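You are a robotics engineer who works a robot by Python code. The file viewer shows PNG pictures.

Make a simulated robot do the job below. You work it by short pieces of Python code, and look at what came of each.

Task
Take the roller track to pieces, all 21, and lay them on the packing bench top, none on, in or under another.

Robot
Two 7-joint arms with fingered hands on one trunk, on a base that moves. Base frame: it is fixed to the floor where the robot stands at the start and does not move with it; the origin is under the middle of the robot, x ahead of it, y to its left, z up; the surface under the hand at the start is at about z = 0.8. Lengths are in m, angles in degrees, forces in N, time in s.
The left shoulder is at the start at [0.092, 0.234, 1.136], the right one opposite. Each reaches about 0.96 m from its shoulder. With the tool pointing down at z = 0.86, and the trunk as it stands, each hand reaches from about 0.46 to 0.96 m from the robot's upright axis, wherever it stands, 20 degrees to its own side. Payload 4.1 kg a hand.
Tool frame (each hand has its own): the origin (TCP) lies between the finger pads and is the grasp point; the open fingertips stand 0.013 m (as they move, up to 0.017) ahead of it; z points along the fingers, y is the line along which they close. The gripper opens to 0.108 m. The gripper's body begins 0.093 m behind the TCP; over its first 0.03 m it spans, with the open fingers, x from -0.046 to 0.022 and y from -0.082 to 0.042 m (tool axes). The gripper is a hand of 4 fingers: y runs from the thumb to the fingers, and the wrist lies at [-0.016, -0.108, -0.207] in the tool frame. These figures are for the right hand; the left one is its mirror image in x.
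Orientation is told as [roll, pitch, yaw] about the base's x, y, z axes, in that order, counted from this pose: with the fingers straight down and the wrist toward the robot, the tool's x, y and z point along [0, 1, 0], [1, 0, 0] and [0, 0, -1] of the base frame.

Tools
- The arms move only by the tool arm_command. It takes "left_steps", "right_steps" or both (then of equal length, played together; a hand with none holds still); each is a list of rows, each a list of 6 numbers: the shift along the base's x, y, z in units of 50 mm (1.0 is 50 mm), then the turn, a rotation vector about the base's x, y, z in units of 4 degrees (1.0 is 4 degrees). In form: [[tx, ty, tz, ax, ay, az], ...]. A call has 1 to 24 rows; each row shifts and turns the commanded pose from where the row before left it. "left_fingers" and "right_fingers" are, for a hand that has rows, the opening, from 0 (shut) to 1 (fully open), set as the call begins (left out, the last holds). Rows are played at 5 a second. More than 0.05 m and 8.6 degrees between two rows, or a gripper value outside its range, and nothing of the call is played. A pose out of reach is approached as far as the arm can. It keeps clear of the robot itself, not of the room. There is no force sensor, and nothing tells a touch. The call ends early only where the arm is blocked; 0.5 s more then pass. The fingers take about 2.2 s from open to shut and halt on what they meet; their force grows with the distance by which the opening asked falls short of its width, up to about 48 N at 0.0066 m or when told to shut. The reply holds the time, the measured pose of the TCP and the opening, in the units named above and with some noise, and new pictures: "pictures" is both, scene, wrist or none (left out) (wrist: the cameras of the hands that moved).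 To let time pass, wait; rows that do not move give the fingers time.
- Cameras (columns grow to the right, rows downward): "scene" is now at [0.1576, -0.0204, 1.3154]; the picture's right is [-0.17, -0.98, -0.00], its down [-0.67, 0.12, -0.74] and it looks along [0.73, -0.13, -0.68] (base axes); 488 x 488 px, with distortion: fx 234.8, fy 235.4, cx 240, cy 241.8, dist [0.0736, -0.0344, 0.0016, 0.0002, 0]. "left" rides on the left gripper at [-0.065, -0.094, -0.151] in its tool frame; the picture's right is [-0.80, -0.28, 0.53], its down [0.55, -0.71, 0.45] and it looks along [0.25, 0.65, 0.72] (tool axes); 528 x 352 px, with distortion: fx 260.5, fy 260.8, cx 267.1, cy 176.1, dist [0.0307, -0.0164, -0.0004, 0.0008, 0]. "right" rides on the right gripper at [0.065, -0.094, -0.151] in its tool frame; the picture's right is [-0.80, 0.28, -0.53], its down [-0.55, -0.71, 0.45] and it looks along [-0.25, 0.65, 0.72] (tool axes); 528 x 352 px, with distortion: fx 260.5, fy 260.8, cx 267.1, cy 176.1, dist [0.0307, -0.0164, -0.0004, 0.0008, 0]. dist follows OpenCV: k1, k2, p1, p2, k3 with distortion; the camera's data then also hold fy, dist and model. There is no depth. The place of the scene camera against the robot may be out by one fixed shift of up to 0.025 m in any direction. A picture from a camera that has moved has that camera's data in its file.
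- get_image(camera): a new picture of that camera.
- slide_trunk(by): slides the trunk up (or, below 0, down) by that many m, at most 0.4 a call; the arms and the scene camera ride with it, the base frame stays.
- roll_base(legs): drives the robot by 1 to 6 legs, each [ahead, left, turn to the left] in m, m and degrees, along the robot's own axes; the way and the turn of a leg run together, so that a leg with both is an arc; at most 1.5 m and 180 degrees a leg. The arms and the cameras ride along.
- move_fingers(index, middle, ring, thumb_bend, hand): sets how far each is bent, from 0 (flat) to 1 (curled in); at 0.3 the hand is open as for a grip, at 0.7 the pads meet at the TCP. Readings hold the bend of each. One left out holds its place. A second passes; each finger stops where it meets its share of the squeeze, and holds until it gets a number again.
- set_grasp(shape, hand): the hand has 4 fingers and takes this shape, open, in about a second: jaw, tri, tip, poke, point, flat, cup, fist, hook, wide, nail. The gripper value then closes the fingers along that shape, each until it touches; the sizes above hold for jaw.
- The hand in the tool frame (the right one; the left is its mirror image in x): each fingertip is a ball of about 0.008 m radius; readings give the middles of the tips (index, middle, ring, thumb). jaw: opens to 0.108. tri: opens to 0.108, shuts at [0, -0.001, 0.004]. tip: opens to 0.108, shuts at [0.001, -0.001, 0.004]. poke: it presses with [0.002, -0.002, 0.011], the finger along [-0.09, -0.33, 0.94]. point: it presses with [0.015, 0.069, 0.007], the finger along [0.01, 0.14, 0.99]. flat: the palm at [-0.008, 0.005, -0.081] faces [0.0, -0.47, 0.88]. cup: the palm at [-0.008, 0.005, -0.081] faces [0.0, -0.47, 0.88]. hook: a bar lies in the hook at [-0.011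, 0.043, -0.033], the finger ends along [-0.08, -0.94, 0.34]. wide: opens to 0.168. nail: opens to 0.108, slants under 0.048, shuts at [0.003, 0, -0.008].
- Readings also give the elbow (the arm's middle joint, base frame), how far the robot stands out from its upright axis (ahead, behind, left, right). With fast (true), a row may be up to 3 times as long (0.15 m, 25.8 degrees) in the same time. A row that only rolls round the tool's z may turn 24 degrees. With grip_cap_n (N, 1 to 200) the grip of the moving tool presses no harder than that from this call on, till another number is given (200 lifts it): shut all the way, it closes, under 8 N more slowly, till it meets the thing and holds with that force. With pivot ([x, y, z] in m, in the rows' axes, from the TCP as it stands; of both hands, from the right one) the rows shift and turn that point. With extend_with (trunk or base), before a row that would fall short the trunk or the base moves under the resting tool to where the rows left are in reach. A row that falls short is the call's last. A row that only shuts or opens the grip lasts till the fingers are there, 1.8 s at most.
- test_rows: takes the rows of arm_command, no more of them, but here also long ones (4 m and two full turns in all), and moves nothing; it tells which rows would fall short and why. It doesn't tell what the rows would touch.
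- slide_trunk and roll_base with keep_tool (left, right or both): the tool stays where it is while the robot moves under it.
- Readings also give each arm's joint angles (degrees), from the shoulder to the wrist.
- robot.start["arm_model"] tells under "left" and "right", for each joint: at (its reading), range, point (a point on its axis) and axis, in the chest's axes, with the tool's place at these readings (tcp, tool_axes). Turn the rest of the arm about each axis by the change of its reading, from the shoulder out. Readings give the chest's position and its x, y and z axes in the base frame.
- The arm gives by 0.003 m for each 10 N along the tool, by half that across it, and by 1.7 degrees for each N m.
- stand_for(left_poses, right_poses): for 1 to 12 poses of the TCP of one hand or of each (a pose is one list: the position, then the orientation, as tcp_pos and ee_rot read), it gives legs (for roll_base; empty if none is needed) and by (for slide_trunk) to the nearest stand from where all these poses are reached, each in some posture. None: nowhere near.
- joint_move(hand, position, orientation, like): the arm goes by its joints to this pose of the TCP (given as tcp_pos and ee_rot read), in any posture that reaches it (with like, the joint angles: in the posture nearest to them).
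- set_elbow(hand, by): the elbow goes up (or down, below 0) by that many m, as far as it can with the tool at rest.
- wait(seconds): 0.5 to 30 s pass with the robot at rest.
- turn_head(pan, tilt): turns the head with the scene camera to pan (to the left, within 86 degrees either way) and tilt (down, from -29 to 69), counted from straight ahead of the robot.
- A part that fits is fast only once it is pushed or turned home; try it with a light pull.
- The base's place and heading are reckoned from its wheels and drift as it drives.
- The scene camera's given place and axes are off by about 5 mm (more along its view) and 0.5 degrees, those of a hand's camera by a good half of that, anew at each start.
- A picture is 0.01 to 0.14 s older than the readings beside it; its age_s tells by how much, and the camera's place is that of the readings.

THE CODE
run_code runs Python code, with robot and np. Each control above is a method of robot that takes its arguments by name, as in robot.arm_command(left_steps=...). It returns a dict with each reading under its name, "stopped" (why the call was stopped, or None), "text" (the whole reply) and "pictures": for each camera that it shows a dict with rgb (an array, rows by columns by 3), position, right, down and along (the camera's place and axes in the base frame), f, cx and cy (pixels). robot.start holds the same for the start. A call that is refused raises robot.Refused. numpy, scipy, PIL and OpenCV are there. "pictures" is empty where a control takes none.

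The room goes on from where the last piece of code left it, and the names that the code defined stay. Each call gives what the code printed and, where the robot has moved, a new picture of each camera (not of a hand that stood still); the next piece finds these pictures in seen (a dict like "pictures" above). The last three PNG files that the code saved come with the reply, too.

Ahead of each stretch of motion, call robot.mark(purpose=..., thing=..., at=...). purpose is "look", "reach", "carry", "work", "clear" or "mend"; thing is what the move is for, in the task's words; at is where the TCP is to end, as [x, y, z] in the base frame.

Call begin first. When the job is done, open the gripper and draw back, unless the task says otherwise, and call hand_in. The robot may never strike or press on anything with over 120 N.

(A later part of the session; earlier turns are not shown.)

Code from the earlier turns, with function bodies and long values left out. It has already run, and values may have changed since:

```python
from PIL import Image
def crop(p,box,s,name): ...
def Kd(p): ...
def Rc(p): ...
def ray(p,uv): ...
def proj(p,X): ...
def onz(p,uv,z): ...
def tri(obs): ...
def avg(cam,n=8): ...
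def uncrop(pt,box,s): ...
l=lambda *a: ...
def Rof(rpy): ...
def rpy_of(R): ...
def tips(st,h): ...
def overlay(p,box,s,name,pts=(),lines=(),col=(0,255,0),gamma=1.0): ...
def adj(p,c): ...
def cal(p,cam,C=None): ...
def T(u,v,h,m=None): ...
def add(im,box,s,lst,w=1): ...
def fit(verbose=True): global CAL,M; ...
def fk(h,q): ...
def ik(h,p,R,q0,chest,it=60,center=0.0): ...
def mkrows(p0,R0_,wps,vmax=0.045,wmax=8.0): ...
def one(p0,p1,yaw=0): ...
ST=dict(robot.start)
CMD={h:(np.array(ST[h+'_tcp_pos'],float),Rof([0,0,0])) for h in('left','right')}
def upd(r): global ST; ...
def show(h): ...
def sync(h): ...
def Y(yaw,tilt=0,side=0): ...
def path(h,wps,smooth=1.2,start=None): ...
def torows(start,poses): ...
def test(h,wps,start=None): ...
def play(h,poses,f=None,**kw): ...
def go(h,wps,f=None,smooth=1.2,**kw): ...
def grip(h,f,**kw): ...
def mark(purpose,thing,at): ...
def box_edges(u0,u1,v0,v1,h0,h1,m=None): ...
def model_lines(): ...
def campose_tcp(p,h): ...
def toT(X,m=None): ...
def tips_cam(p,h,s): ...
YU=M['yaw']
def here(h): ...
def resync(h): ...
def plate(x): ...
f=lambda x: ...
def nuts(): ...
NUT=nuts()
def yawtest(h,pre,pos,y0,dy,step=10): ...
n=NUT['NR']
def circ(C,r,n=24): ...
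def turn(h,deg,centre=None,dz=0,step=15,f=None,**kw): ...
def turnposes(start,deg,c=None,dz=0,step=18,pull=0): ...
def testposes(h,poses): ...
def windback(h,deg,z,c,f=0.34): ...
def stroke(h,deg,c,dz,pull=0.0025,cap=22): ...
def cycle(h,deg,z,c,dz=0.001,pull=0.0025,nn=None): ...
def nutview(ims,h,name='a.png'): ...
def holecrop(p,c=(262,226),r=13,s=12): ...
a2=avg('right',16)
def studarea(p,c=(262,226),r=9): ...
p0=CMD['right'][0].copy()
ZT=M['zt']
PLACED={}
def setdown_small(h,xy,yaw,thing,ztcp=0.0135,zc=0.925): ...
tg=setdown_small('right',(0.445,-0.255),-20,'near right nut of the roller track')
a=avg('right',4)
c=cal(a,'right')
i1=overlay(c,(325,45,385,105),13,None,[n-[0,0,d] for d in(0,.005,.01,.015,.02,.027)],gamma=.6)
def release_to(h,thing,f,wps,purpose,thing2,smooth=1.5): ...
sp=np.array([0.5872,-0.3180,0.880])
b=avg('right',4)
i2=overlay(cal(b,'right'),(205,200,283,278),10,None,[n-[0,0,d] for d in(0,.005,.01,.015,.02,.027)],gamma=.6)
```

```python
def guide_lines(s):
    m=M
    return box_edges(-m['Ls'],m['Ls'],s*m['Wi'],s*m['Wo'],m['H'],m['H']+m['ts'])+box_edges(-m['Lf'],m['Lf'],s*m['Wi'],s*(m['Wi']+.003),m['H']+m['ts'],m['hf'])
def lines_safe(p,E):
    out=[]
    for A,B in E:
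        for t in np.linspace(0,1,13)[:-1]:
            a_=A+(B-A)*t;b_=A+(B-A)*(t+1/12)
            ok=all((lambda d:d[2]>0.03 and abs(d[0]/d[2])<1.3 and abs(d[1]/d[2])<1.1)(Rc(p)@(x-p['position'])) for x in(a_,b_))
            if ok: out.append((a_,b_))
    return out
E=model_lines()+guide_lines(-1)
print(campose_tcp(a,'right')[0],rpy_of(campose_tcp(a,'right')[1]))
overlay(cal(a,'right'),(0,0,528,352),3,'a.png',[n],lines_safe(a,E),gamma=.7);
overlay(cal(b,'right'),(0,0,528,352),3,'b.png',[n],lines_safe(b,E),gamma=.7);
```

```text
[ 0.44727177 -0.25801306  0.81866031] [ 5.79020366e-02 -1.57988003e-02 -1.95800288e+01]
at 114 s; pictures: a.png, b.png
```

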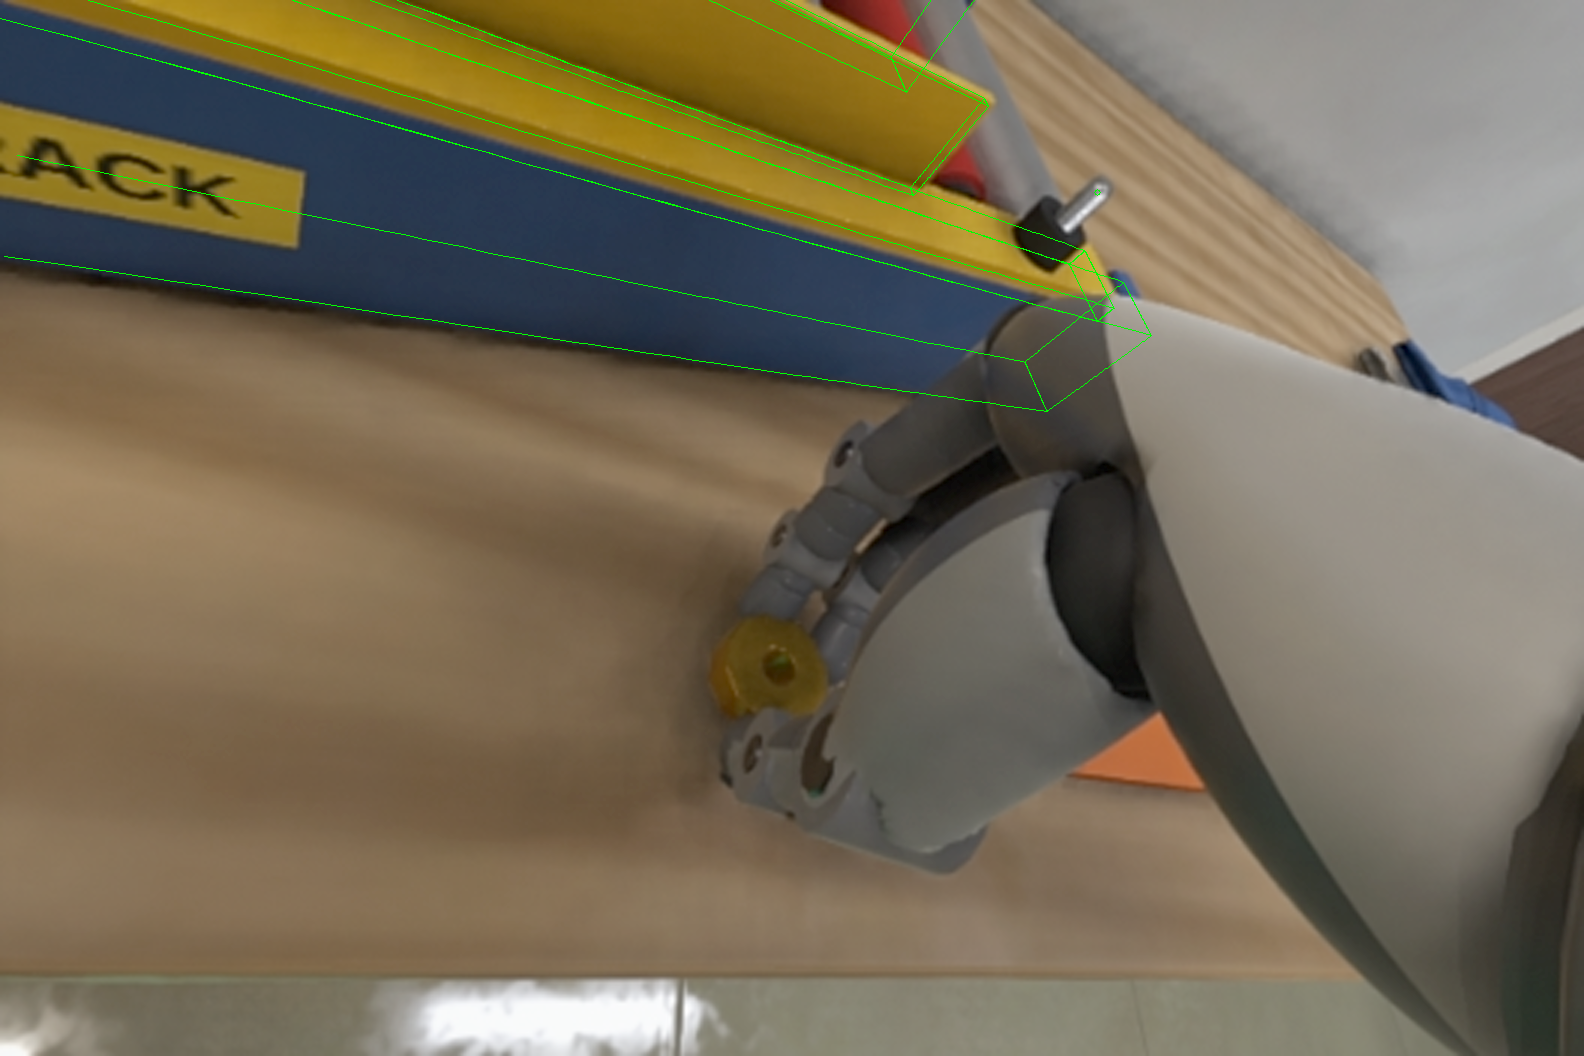

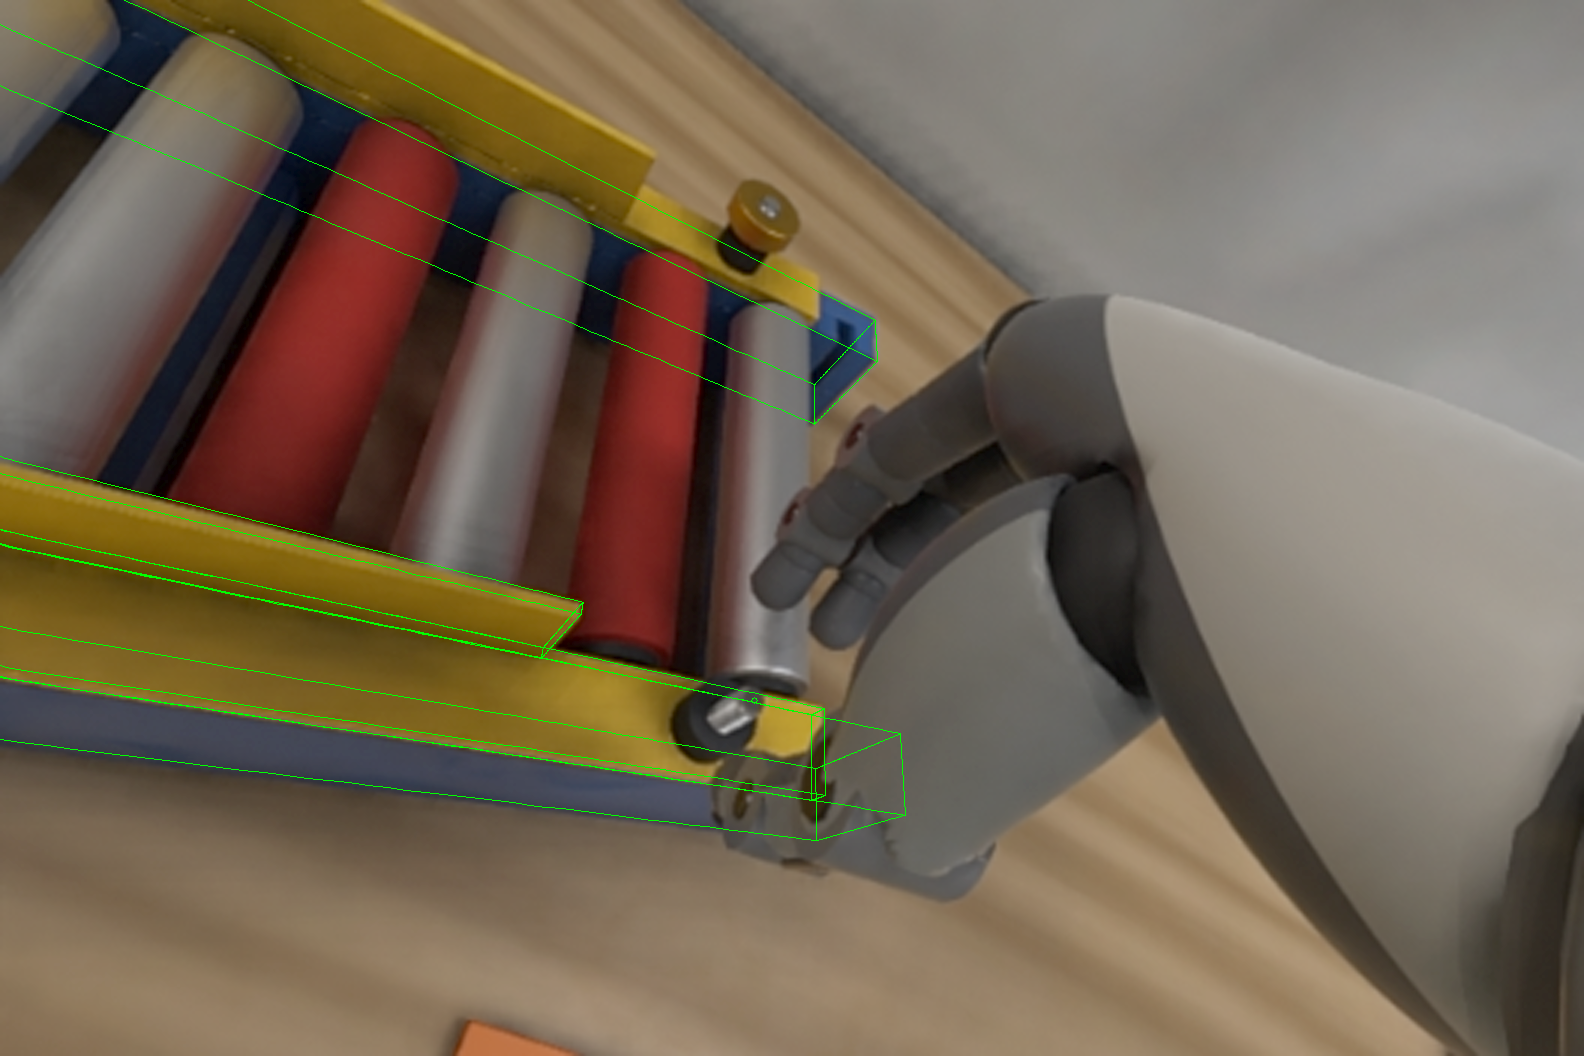

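```python
def sag(h):
    "cmd minus measured, from readings and camera data"
    m=(np.array(ST[h+'_tcp_pos'])+here(h)[0])/2
    return CMD[h][0]-m
d=sag('right'); print(d)
g=np.array([0.5872,-0.3180,0.8778])+d*[.7,.7,.9]
mark('reach','near right spacer sleeve of the roller track',g)
go('right',[(g,None,.012)],f=0.30); show('right')
grip('right',0,grip_cap_n=10); show('right'); print(ST['right_fingertips'])
a=avg('right',3)
mark('carry','near right spacer sleeve of the roller track',g+[0,0,.02])
go('right',[(g+[0,0,.02],None,.006)]); show('right'); print(ST['right_fingertips'])
b=avg('right',3)
nutview([a,b],'right')
```

```text
[-0.00105762 -0.00036621  0.00271088]
right t 114.9 pos [0.5871, -0.3184, 0.8793] rot [-0.1, -0.1, -1.1] w 0.0325 bend [0.58, 0.59, 0.95, 0.57] q [101.5, 81.0, -113.4, 113.0, -117.1, 42.4, -110.4] | cmd [ 0.5865 -0.3183  0.8802] [ 0.   0.  -1.6] stopped None
right t 116.2 pos [0.5877, -0.319, 0.8787] rot [0.1, 0.1, -1.1] w 0.0113 bend [0.66, 0.67, 0.96, 0.64] q [101.4, 80.9, -113.5, 112.9, -117.0, 42.4, -110.4] | cmd [ 0.5865 -0.3183  0.8802] [ 0.   0.  -1.6] stopped None
[[0.0098, 0.0123, 0.0055], [-0.0087, 0.0121, 0.0047], [-0.0278, -0.0074, -0.0609], [-0.0005, -0.0164, 0.0035]]
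right t 117.7 pos [0.5868, -0.3185, 0.8984] rot [0.1, 0.1, -1.1] w 0.0094 bend [0.66, 0.68, 1.0, 0.65] q [103.3, 82.2, -113.1, 113.0, -113.7, 43.4, -113.5] | cmd [ 0.5865 -0.3183  0.9002] [ 0.   0.  -1.6] stopped None
[[0.0098, 0.0123, 0.0055], [-0.0085, 0.0102, 0.0041], [-0.0274, -0.0039, -0.071], [-0.0005, -0.0159, 0.0038]]
at 118 s; pictures: scene, right, a.png
```

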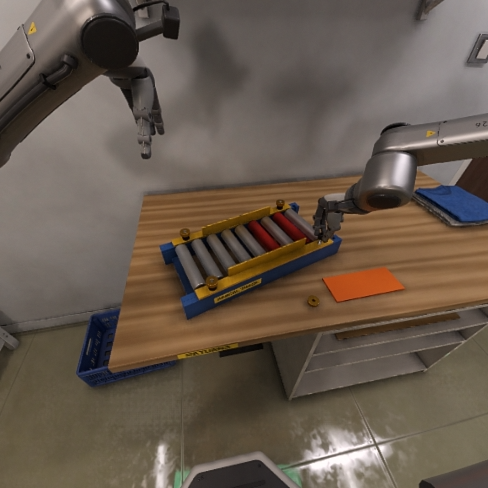

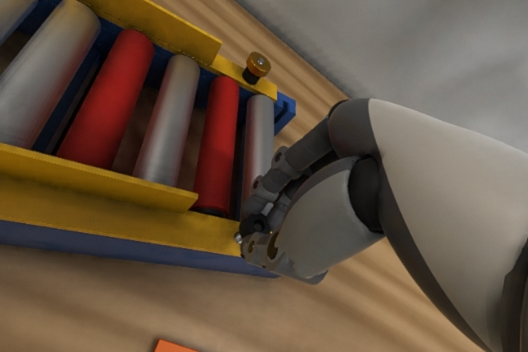

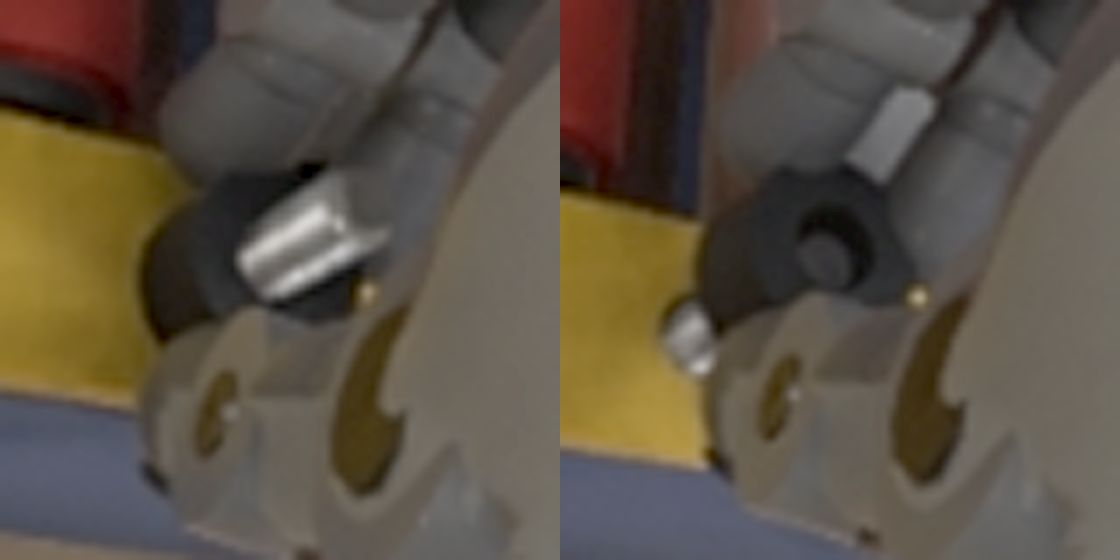

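```python
tg=setdown_small('right',(0.465,-0.205),-25,'near right spacer sleeve of the roller track',ztcp=0.0155,zc=0.93)
print(ST['right_fingertips']); PLACED['sleeve NR']=tg
a=avg('right',3); nutview([b,a],'right')
```

```text
right t 120.6 pos [0.4638, -0.2058, 0.8214] rot [0.0, 0.2, -24.8] w 0.0101 bend [0.66, 0.68, 1.0, 0.64] q [97.8, 56.3, -109.7, 134.5, -129.6, 80.8, -47.8] | cmd [ 0.465  -0.205   0.8225] [  0.   0. -25.] stopped None
[[0.0098, 0.0123, 0.0055], [-0.0082, 0.0109, 0.0036], [-0.0274, -0.0039, -0.071], [-0.0005, -0.0159, 0.0038]]
at 121 s; pictures: scene, right, a.png
```

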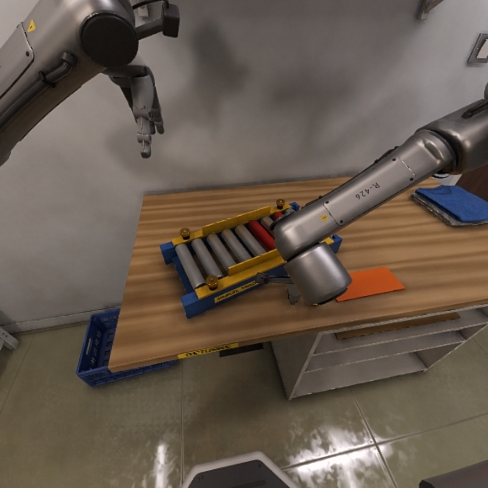

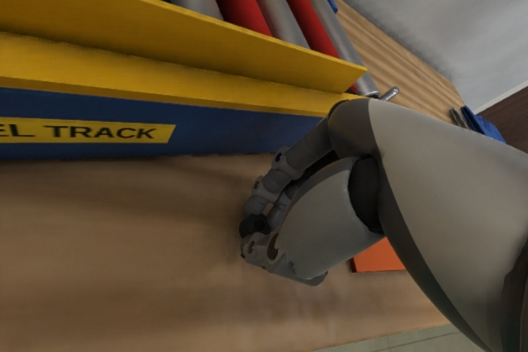

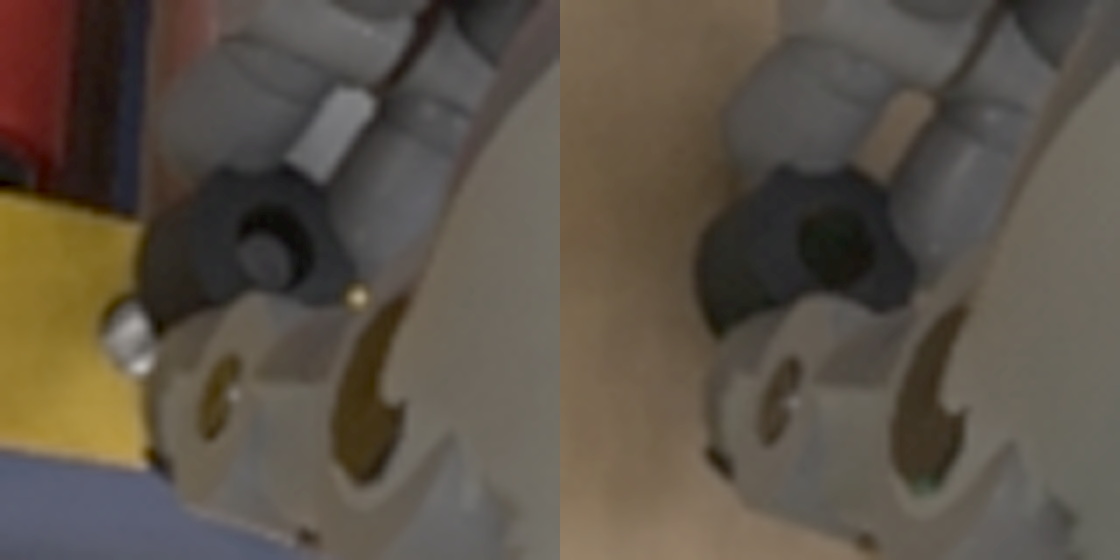

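```python
release_to('right','near right spacer sleeve of the roller track',0.33,[(tg+[0,0,.03],None,.02),(tg+[0.01,-0.01,.12],None),([0.665,-0.27,0.955],Y(-140)),([0.665,-0.265,0.955],Y(-200))],'reach','far right nut of the roller track')
n=NUT['NL']
for y0 in(-240,-260,-280):
    print(y0,yawtest('left',[(n+[0.03,0.02,0.12],Y(y0/2)),(n+[0,0,.05],Y(y0))],n-[0,0,.002],y0,315,15))
S4=avg('scene',6); Sc=cal(S4,'scene')
overlay(Sc,(150,300,488,488),4,'a.png',gamma=.6);
print('cabinet foot',onz(Sc,uncrop((870,1200),(0,0),3),0.0),onz(Sc,uncrop((1277,1115),(0,0),3),0.0))
for z in(.15,.2,.25,.3): print('base front',z,onz(Sc,uncrop((590,1392),(0,0),3),z),onz(Sc,uncrop((778,1355),(0,0),3),z))
print(ST['stands out'],ST['robot x, y, heading'])
```

```text
right t 129.0 pos [0.6655, -0.2644, 0.9549] rot [0.3, -0.3, 160.4] w 0.0358 bend [0.57, 0.57, 0.95, 0.57] q [93.6, 44.1, -109.6, 40.3, -39.2, 110.8, 29.5] | cmd [ 0.665 -0.265  0.955] [  0.   0. 160.] stopped None
-240 (3, 'left hand would fall short: row 23, 24 (row 23: joint 6, 7 at its end (1 is at the shoulder); short by 0.002 m and 4.0 degrees; another posture of the arm reaches the last pose; with extend_with the robot looks for a place from which the rows are in reach)')
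-260 (3, 'every row is in reach')
-280 (3, "left hand would fall short: row 19, 20, 21, 22, 23, 24 (row 19: the arm would meet the robot's body; short by 0.0 m and 9.0 degrees; another posture of the arm reaches the last pose; with extend_with the robot looks for a place from which the rows are in reach)")
cabinet foot [ 0.43636098 -0.30640002  0.        ] [ 4.52349381e-01 -1.02132034e+00 -2.22044605e-16]
base front 0.15 [0.27450934 0.11441432 0.15      ] [ 0.26990163 -0.11245932  0.15      ]
base front 0.2 [0.26911404 0.10860152 0.2       ] [ 0.26470392 -0.10854338  0.2       ]
base front 0.25 [0.26371874 0.10278872 0.25      ] [ 0.2595062  -0.10462743  0.25      ]
base front 0.3 [0.25832344 0.09697591 0.3       ] [ 0.25430849 -0.10071148  0.3       ]
[0.832, 0.289, 0.421, 0.448] [-0.0041, -0.0032, 0.1]
at 129 s; pictures: scene, right, a.png
```

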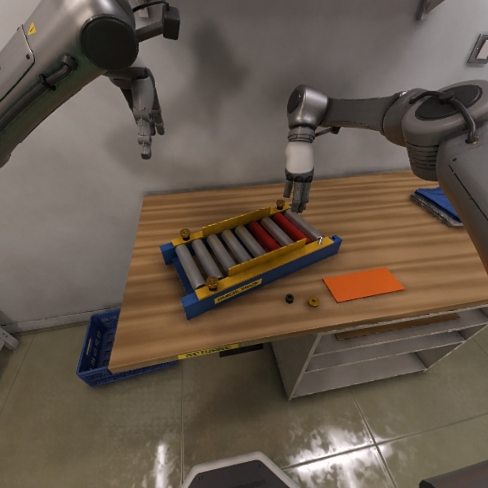

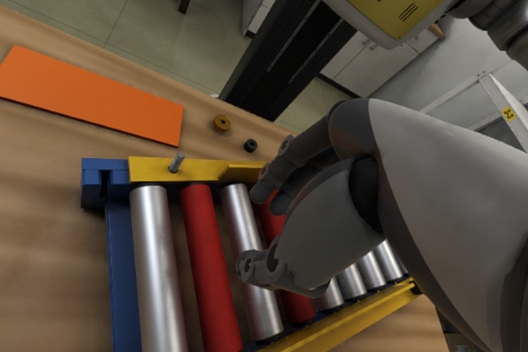

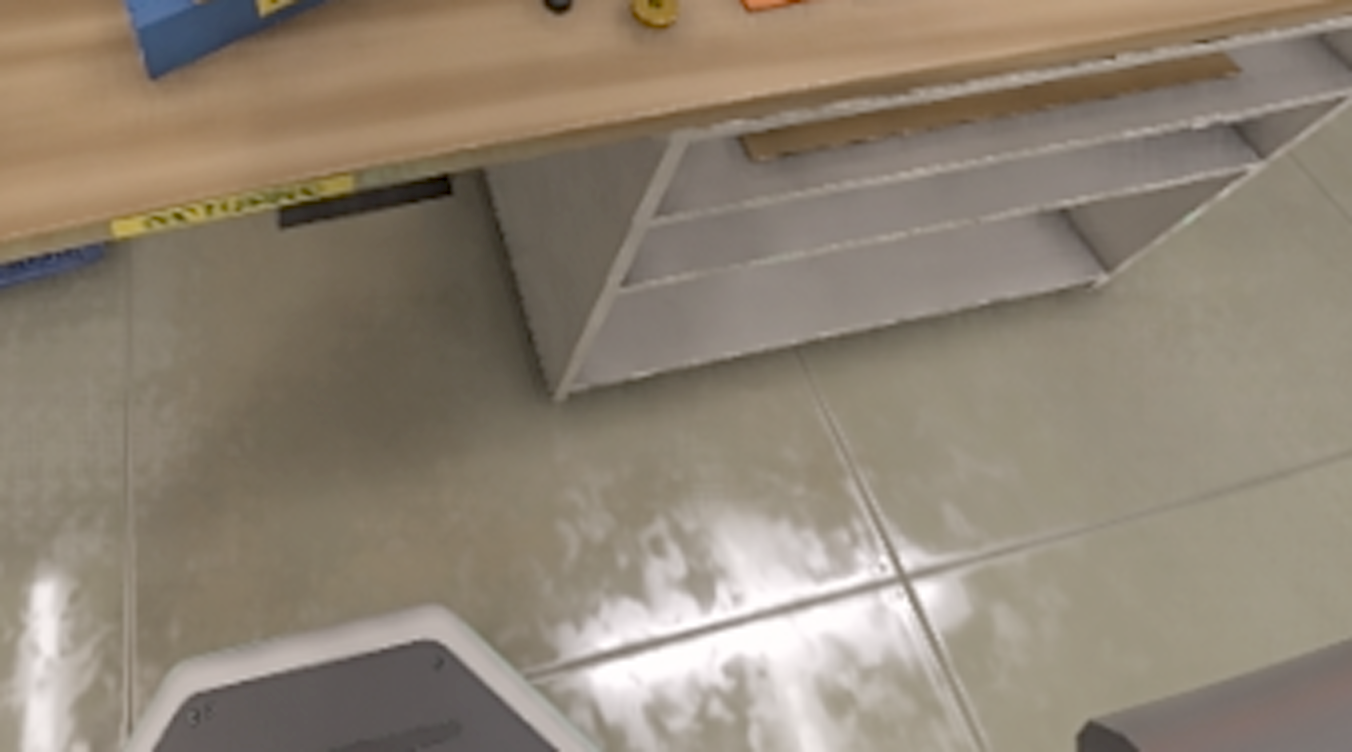

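```python
for y0 in(-270,-300,-320,-335):
    pre=[(n+[0.10,0.05,0.18],Y(y0/3)),(n+[0.03,0.02,0.11],Y(2*y0/3)),(n+[0,0,.05],Y(y0)),(n,Y(y0))]
    for span in (270,290):
        wps=list(pre)
        for k in range(1):
            wps+=[(n,Y(y0+span*t)) for t in np.linspace(0,1,11)[1:]]
        print(y0,span,test('left',wps)[:150])
```

```text
-270 270 left hand would fall short: row 13, 14 (row 13: the arm would meet the robot's body; short by 0.0 m and 23.0 degrees; another posture of the arm reach
-270 290 left hand would fall short: row 12, 13, 14 (row 12: the arm would meet the robot's body; short by 0.0 m and 11.0 degrees; another posture of the arm r
-300 270 left hand would fall short: row 3, 4, 5 (row 3: joint 6, 7 at its end (1 is at the shoulder); short by 0.011 m and 17.0 degrees; another posture of th
-300 290 left hand would fall short: row 3, 4, 5, 13, 14 (row 3: joint 6, 7 at its end (1 is at the shoulder); short by 0.011 m and 17.0 degrees; another postu
-320 270 left hand would fall short: row 3, 4, 5 (row 3: joint 6, 7 at its end (1 is at the shoulder); short by 0.024 m and 39.0 degrees; another posture of th
-320 290 left hand would fall short: row 3, 4, 5, 14 (row 3: joint 6, 7 at its end (1 is at the shoulder); short by 0.024 m and 39.0 degrees; another posture o
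-335 270 left hand would fall short: row 3, 4, 5, 6 (row 3: joint 6, 7 at its end (1 is at the shoulder); short by 0.034 m and 56.0 degrees; another posture of
-335 290 left hand would fall short: row 3, 4, 5, 6, 14 (row 3: joint 6, 7 at its end (1 is at the shoulder); short by 0.034 m and 56.0 degrees; another postur
at 129 s; pictures: scene
```

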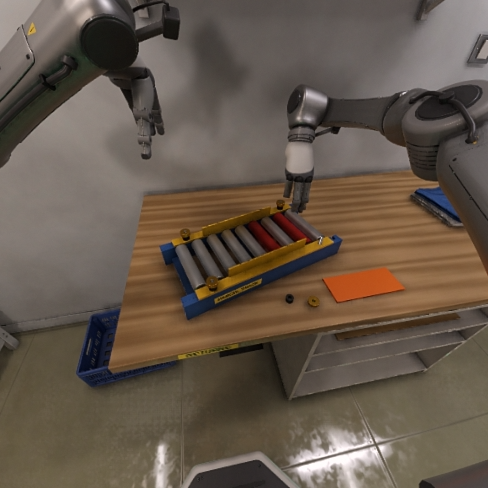

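```python
wp=[(n+[0.03,0.02,0.12],Y(-130),.045,18),(n+[0,0,.05],Y(-258),.045,18),(n+[0,0,.045],Y(-260),.02,18)]
ps_=path('left',wp,2); print(len(ps_),testposes('left',ps_))
mark('reach','near left nut of the roller track',n+[0,0,.045])
try: play('left',ps_)
except robot.Refused as e:
    print('refused',e); go('left',[w[:3] for w in wp],smooth=2)
show('left')
upd(robot.set_grasp(shape='tri',hand='left')); show('left')
L1=avg('left',6)
overlay(cal(L1,'left'),(0,0,528,352),3,'a.png',list(NUT.values()),lines_safe(L1,model_lines()),gamma=.7);
for span in(240,270,290,310): print(span,test('left',[(n,Y(-260))]+[(n,Y(-260+span*t)) for t in np.linspace(0,1,12)[1:]]+[(n,Y(-260+span*t)) for t in np.linspace(1,0,12)[1:]])[:200])
```

```text
17 every row is in reach
refused row 2 steps farther than a row can; nothing moved
left t 137.1 pos [0.4831, -0.0125, 0.9363] rot [0.2, 0.0, 100.0] w 0.1077 bend [0.3, 0.3, 0.3, 0.3] q [108.6, 22.9, -89.2, 107.7, 118.5, -104.5, -158.4] | cmd [ 0.4844 -0.0122  0.937 ] [  0.   0. 100.] stopped None
left t 138.0 pos [0.4835, -0.0124, 0.9364] rot [0.2, 0.0, 100.2] w 0.1053 bend [0.3, 0.3, 0.92, 0.31] q [108.6, 23.0, -89.2, 107.7, 118.5, -104.5, -158.2] | cmd [ 0.4844 -0.0122  0.937 ] [  0.   0. 100.] stopped None
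Traceback (most recent call last):
  File "code39", line 11, in <module>
    overlay(cal(L1,'left'),(0,0,528,352),3,'a.png',list(NUT.values()),lines_safe(L1,model_lines()),gamma=.7);
    ~~~~~~~^^^^^^^^^^^^^^^^^^^^^^^^^^^^^^^^^^^^^^^^^^^^^^^^^^^^^^^^^^^^^^^^^^^^^^^^^^^^^^^^^^^^^^^^^^^^^^^^^
  File "code3", line 16, in overlay
    for X in pts: cv2.circle(c,f(X),3,col,1)
                  ~~~~~~~~~~^^^^^^^^^^^^^^^^
cv2.error: OpenCV(4.12.0) :-1: error: (-5:Bad argument) in function 'circle'
> Overload resolution failed:
>  - Can't parse 'center'. Sequence item with index 0 has a wrong type
>  - Can't parse 'center'. Sequence item with index 0 has a wrong type
at 138 s; pictures: scene, left
```

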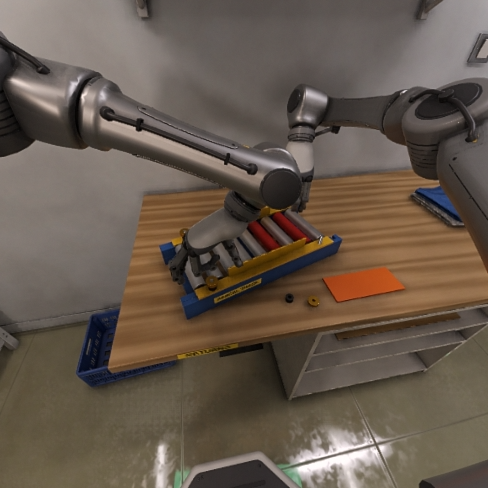

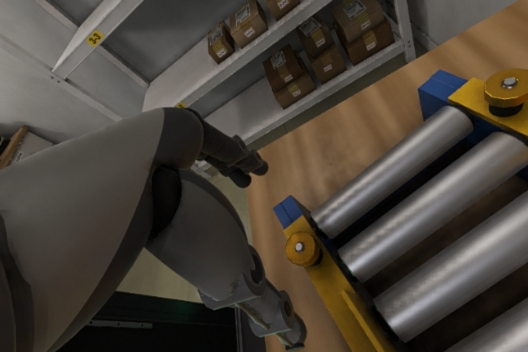

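```python
def vis(p,pts): return [X for X in pts if (lambda d:d[2]>0.03 and abs(d[0]/d[2])<1.3 and abs(d[1]/d[2])<1.1)(Rc(p)@(X-p['position']))]
overlay(cal(L1,'left'),(260,50,528,300),6,'a.png',vis(L1,NUT.values()),lines_safe(L1,model_lines()),gamma=.7);
for span in(240,270,290,310): print(span,test('left',[(n,Y(-260))]+[(n,Y(-260+span*t)) for t in np.linspace(0,1,12)[1:]]+[(n,Y(-260+span*t)) for t in np.linspace(1,0,12)[1:]])[:200])
print(ST['left_elbow'])
```

```text
240 left hand would fall short: row 11, 12, 13 (row 11: the arm would meet the robot's body; short by 0.0 m and 8.0 degrees; another posture of the arm reaches the last pose; with extend_with the robot lo
270 left hand would fall short: row 10, 11, 12, 13, 14 (row 10: the arm would meet the robot's body; short by 0.0 m and 10.0 degrees; another posture of the arm reaches the last pose; with extend_with the
290 left hand would fall short: row 10, 11, 12, 13, 14, 15 (row 10: the arm would meet the robot's body; short by 0.0 m and 27.0 degrees; another posture of the arm reaches the last pose; with extend_with
310 left hand would fall short: row 9, 10, 11, 12, 13, 14, 15, 16 (row 9: the arm would meet the robot's body; short by 0.0 m and 15.0 degrees; another posture of the arm reaches the last pose; with exten
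[0.4542, 0.2038, 1.2666]
at 138 s; pictures: scene, a.png
```

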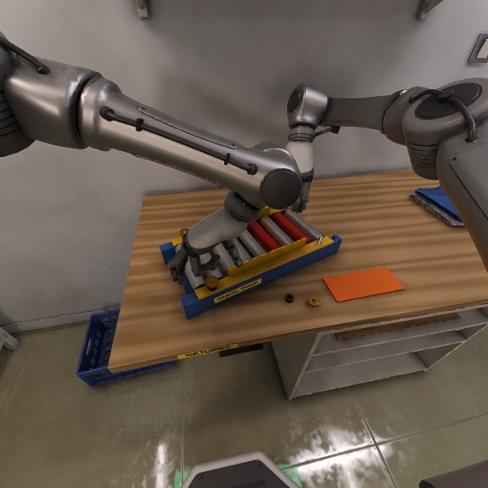

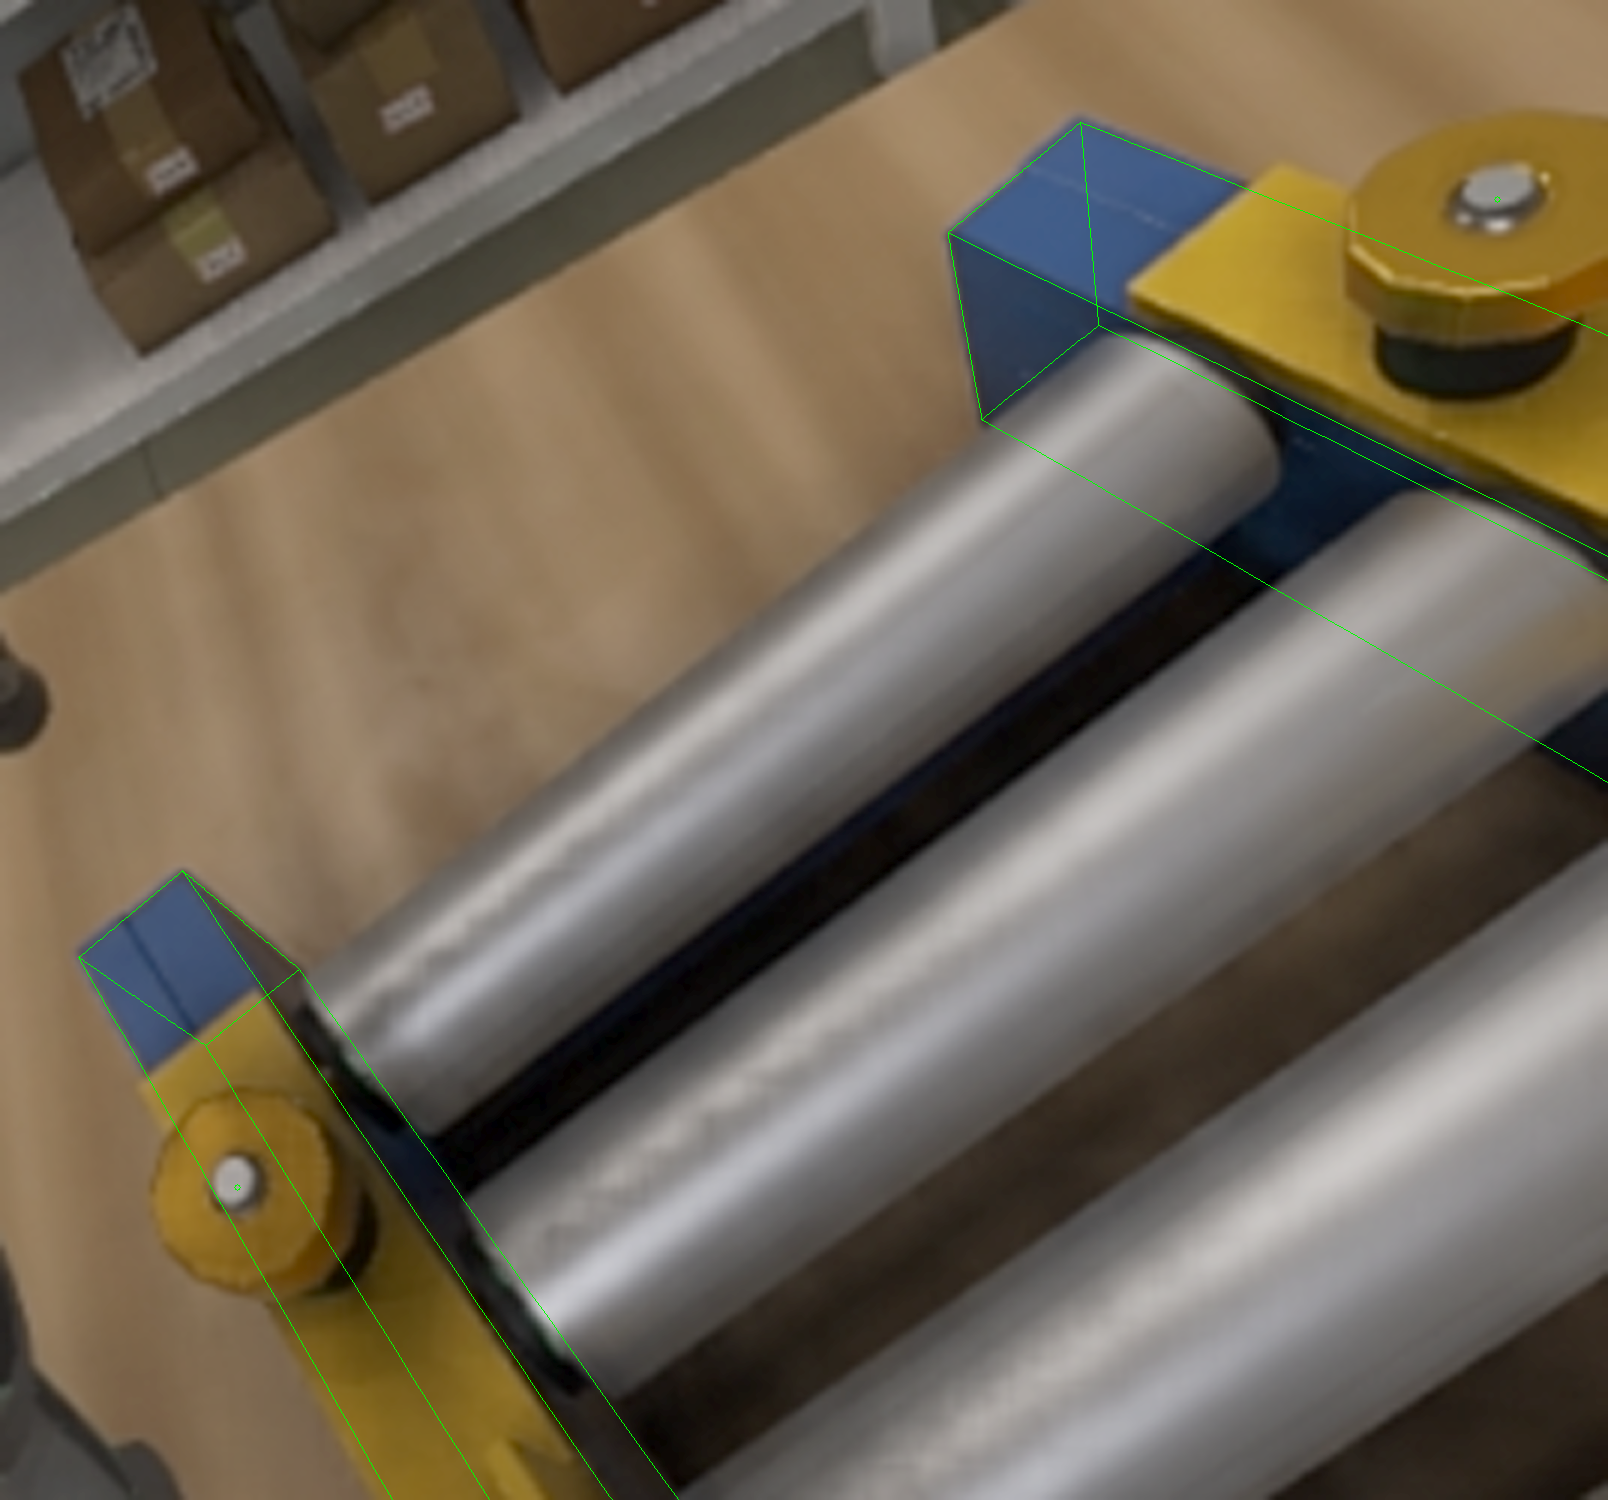

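```python
for dz in(0,.05,.1,.15):
  for y0,y1 in((-275,-55),(-275,10),(-265,30)):
    m=n-[0,0,dz]
    ys=list(np.linspace(y0,y1,6))+list(np.linspace(y1,y0,6)[1:])+list(np.linspace(y0,y1,6)[1:])+list(np.linspace(y1,y0,6)[1:])
    print(dz,y0,y1,test('left',[(m,Y(y)) for y in ys])[:140])
```

```text
0 -275 -55 every row is in reach
0 -275 10 left hand would fall short: row 6, 7, 16, 17 (row 6: the arm would meet the robot's body; short by 0.0 m and 60.0 degrees; another posture o
0 -265 30 left hand would fall short: row 5, 6, 7, 8, 15, 16, 17, 18 (row 5: the arm would meet the robot's body; short by 0.0 m and 21.0 degrees; ano
0.05 -275 -55 every row is in reach
0.05 -275 10 left hand would fall short: row 5, 6, 7, 15, 16, 17 (row 5: the arm would meet the robot's body; short by 0.0 m and 7.0 degrees; another pos
0.05 -265 30 every row is in reach
0.1 -275 -55 every row is in reach
0.1 -275 10 every row is in reach
0.1 -265 30 left hand would fall short: row 5, 6, 7, 8 (row 5: the arm would meet the robot's body; short by 0.0 m and 26.0 degrees; another posture of 
0.15 -275 -55 every row is in reach
0.15 -275 10 every row is in reach
0.15 -265 30 every row is in reach
at 138 s; pictures: scene
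```

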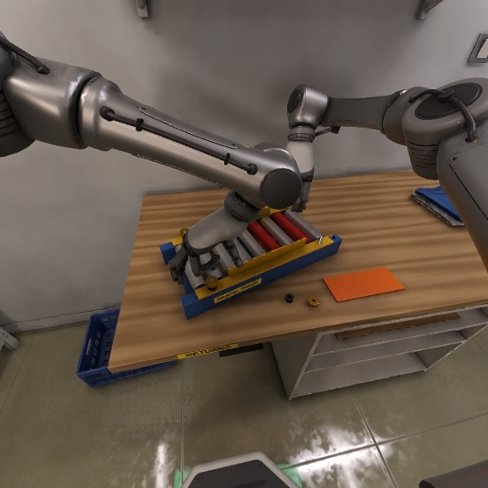

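```python
d=sag('left'); print(d)
cn=n+[0.0005,0,0]
g=np.array([cn[0],cn[1],0.8908])
mark('reach','near left nut of the roller track',g)
go('left',[(g+[0,0,.022],None,.005),(g,Y(-275),.008)],f=0.36); show('left')
b=avg('left',3)
mark('work','near left nut of the roller track',g)
stroke('left',217,cn,0.0006,pull=0); show('left'); print(ST['left_fingertips'])
a=avg('left',4); hist=[a]; tot=217
nutview([b,a],'left')
overlay(cal(avg('scene',3),'scene'),(145,180,355,330),6,'b.png',[],model_lines(),gamma=.7);
```

```text
[ 0.00146514 -0.00054756  0.00067253]
left t 140.3 pos [0.4845, -0.0089, 0.9008] rot [-0.5, 0.3, 85.0] w 0.0366 bend [0.55, 0.56, 0.95, 0.59] q [105.6, 22.0, -92.3, 113.6, 106.4, -102.5, -166.6] | cmd [ 0.4849 -0.0122  0.8908] [ 0.  0. 85.] stopped None
left t 144.4 pos [0.4873, -0.0129, 0.8998] rot [-0.1, -0.6, -58.3] w 0.0154 bend [0.7, 0.68, 1.0, 0.61] q [141.6, 21.0, -139.6, 130.8, 159.9, 23.4, -11.8] | cmd [ 0.4849 -0.0122  0.8914] [  0.   0. -58.] stopped None
[[-0.0085, 0.0083, 0.0034], [0.0111, 0.0114, 0.0027], [0.0269, -0.0041, -0.0705], [-0.0004, -0.0138, 0.0009]]
at 144 s; pictures: scene, left, a.png, b.png
```

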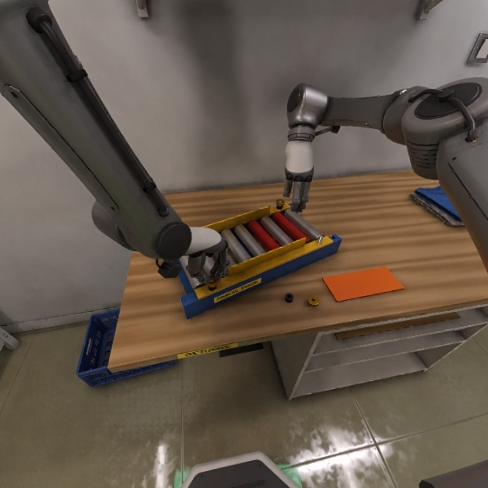

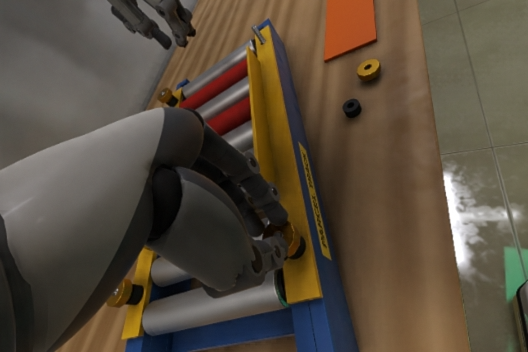

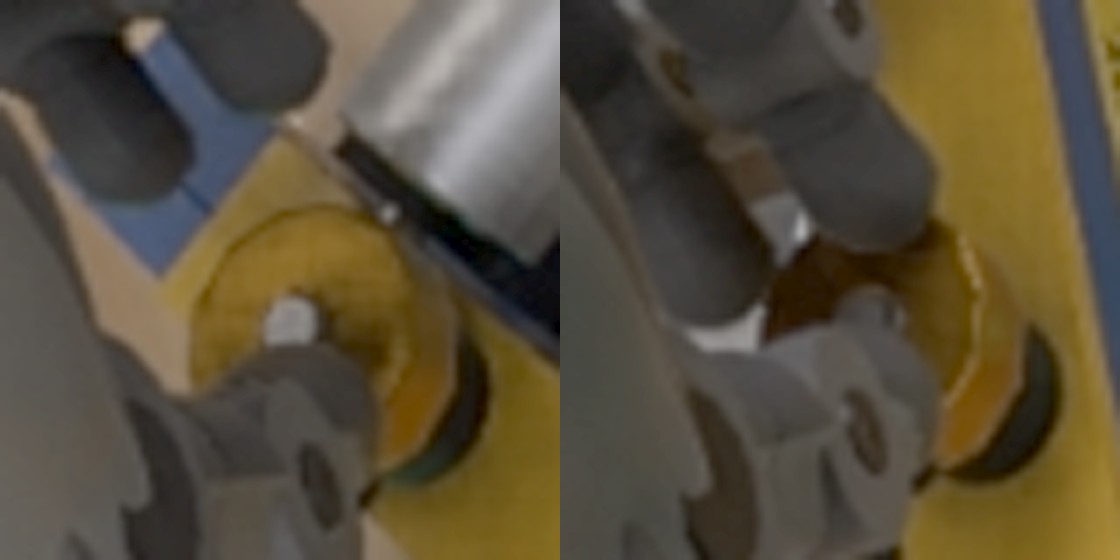

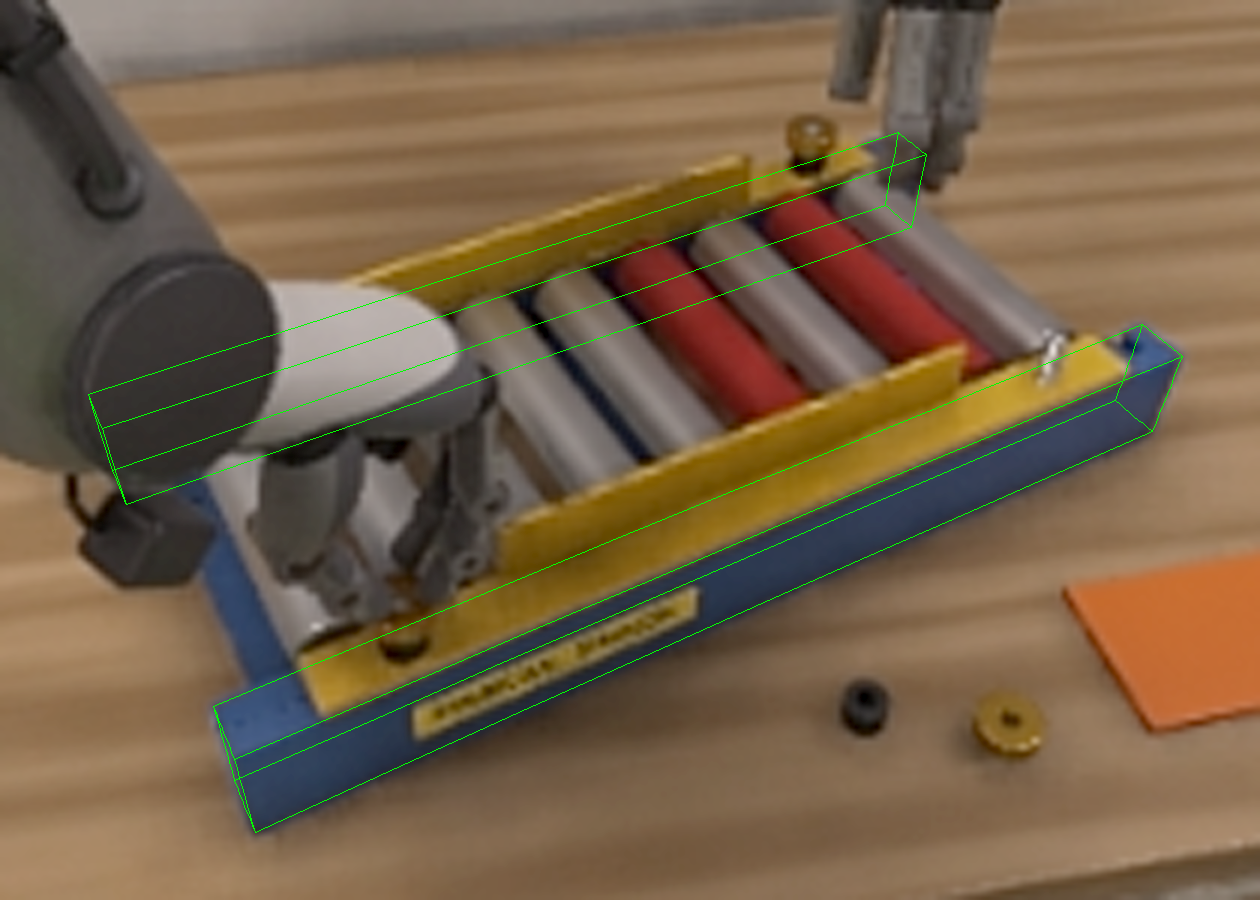

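```python
mark('mend','near left nut of the roller track',[cn[0],cn[1],0.906])
play('left',[(np.array([cn[0],cn[1],z]),Y(-58)) for z in(0.899,0.905,0.906)],f=0.38); show('left'); print(ST['left_fingertips'])
a=avg('left',6)
tp=tips(ST,'left'); print((tp-n).round(4))
overlay(cal(a,'left'),(200,150,360,310),7,'a.png',[n]+list(tips_cam(a,'left',ST)),gamma=.6);
overlay(cal(b,'left'),(200,150,360,310),7,'b.png',[n],lines_safe(b,guide_lines(-1)),gamma=.6);
```

```text
left t 145.4 pos [0.4827, -0.0099, 0.9049] rot [-0.3, 0.2, -58.2] w 0.0423 bend [0.54, 0.55, 0.95, 0.54] q [143.2, 20.2, -140.5, 131.9, 157.5, 23.5, -8.3] | cmd [ 0.4849 -0.0122  0.906 ] [  0.   0. -58.] stopped None
[[-0.0086, 0.0288, 0.0043], [0.0083, 0.0283, 0.0042], [0.0267, -0.0083, -0.0601], [0.0016, -0.0284, 0.0028]]
[[ 0.0061 -0.0267  0.0085]
 [ 0.0202 -0.0173  0.0086]
 [ 0.017   0.0234  0.0729]
 [-0.0154  0.0273  0.0102]]
at 145 s; pictures: scene, left, a.png, b.png
```

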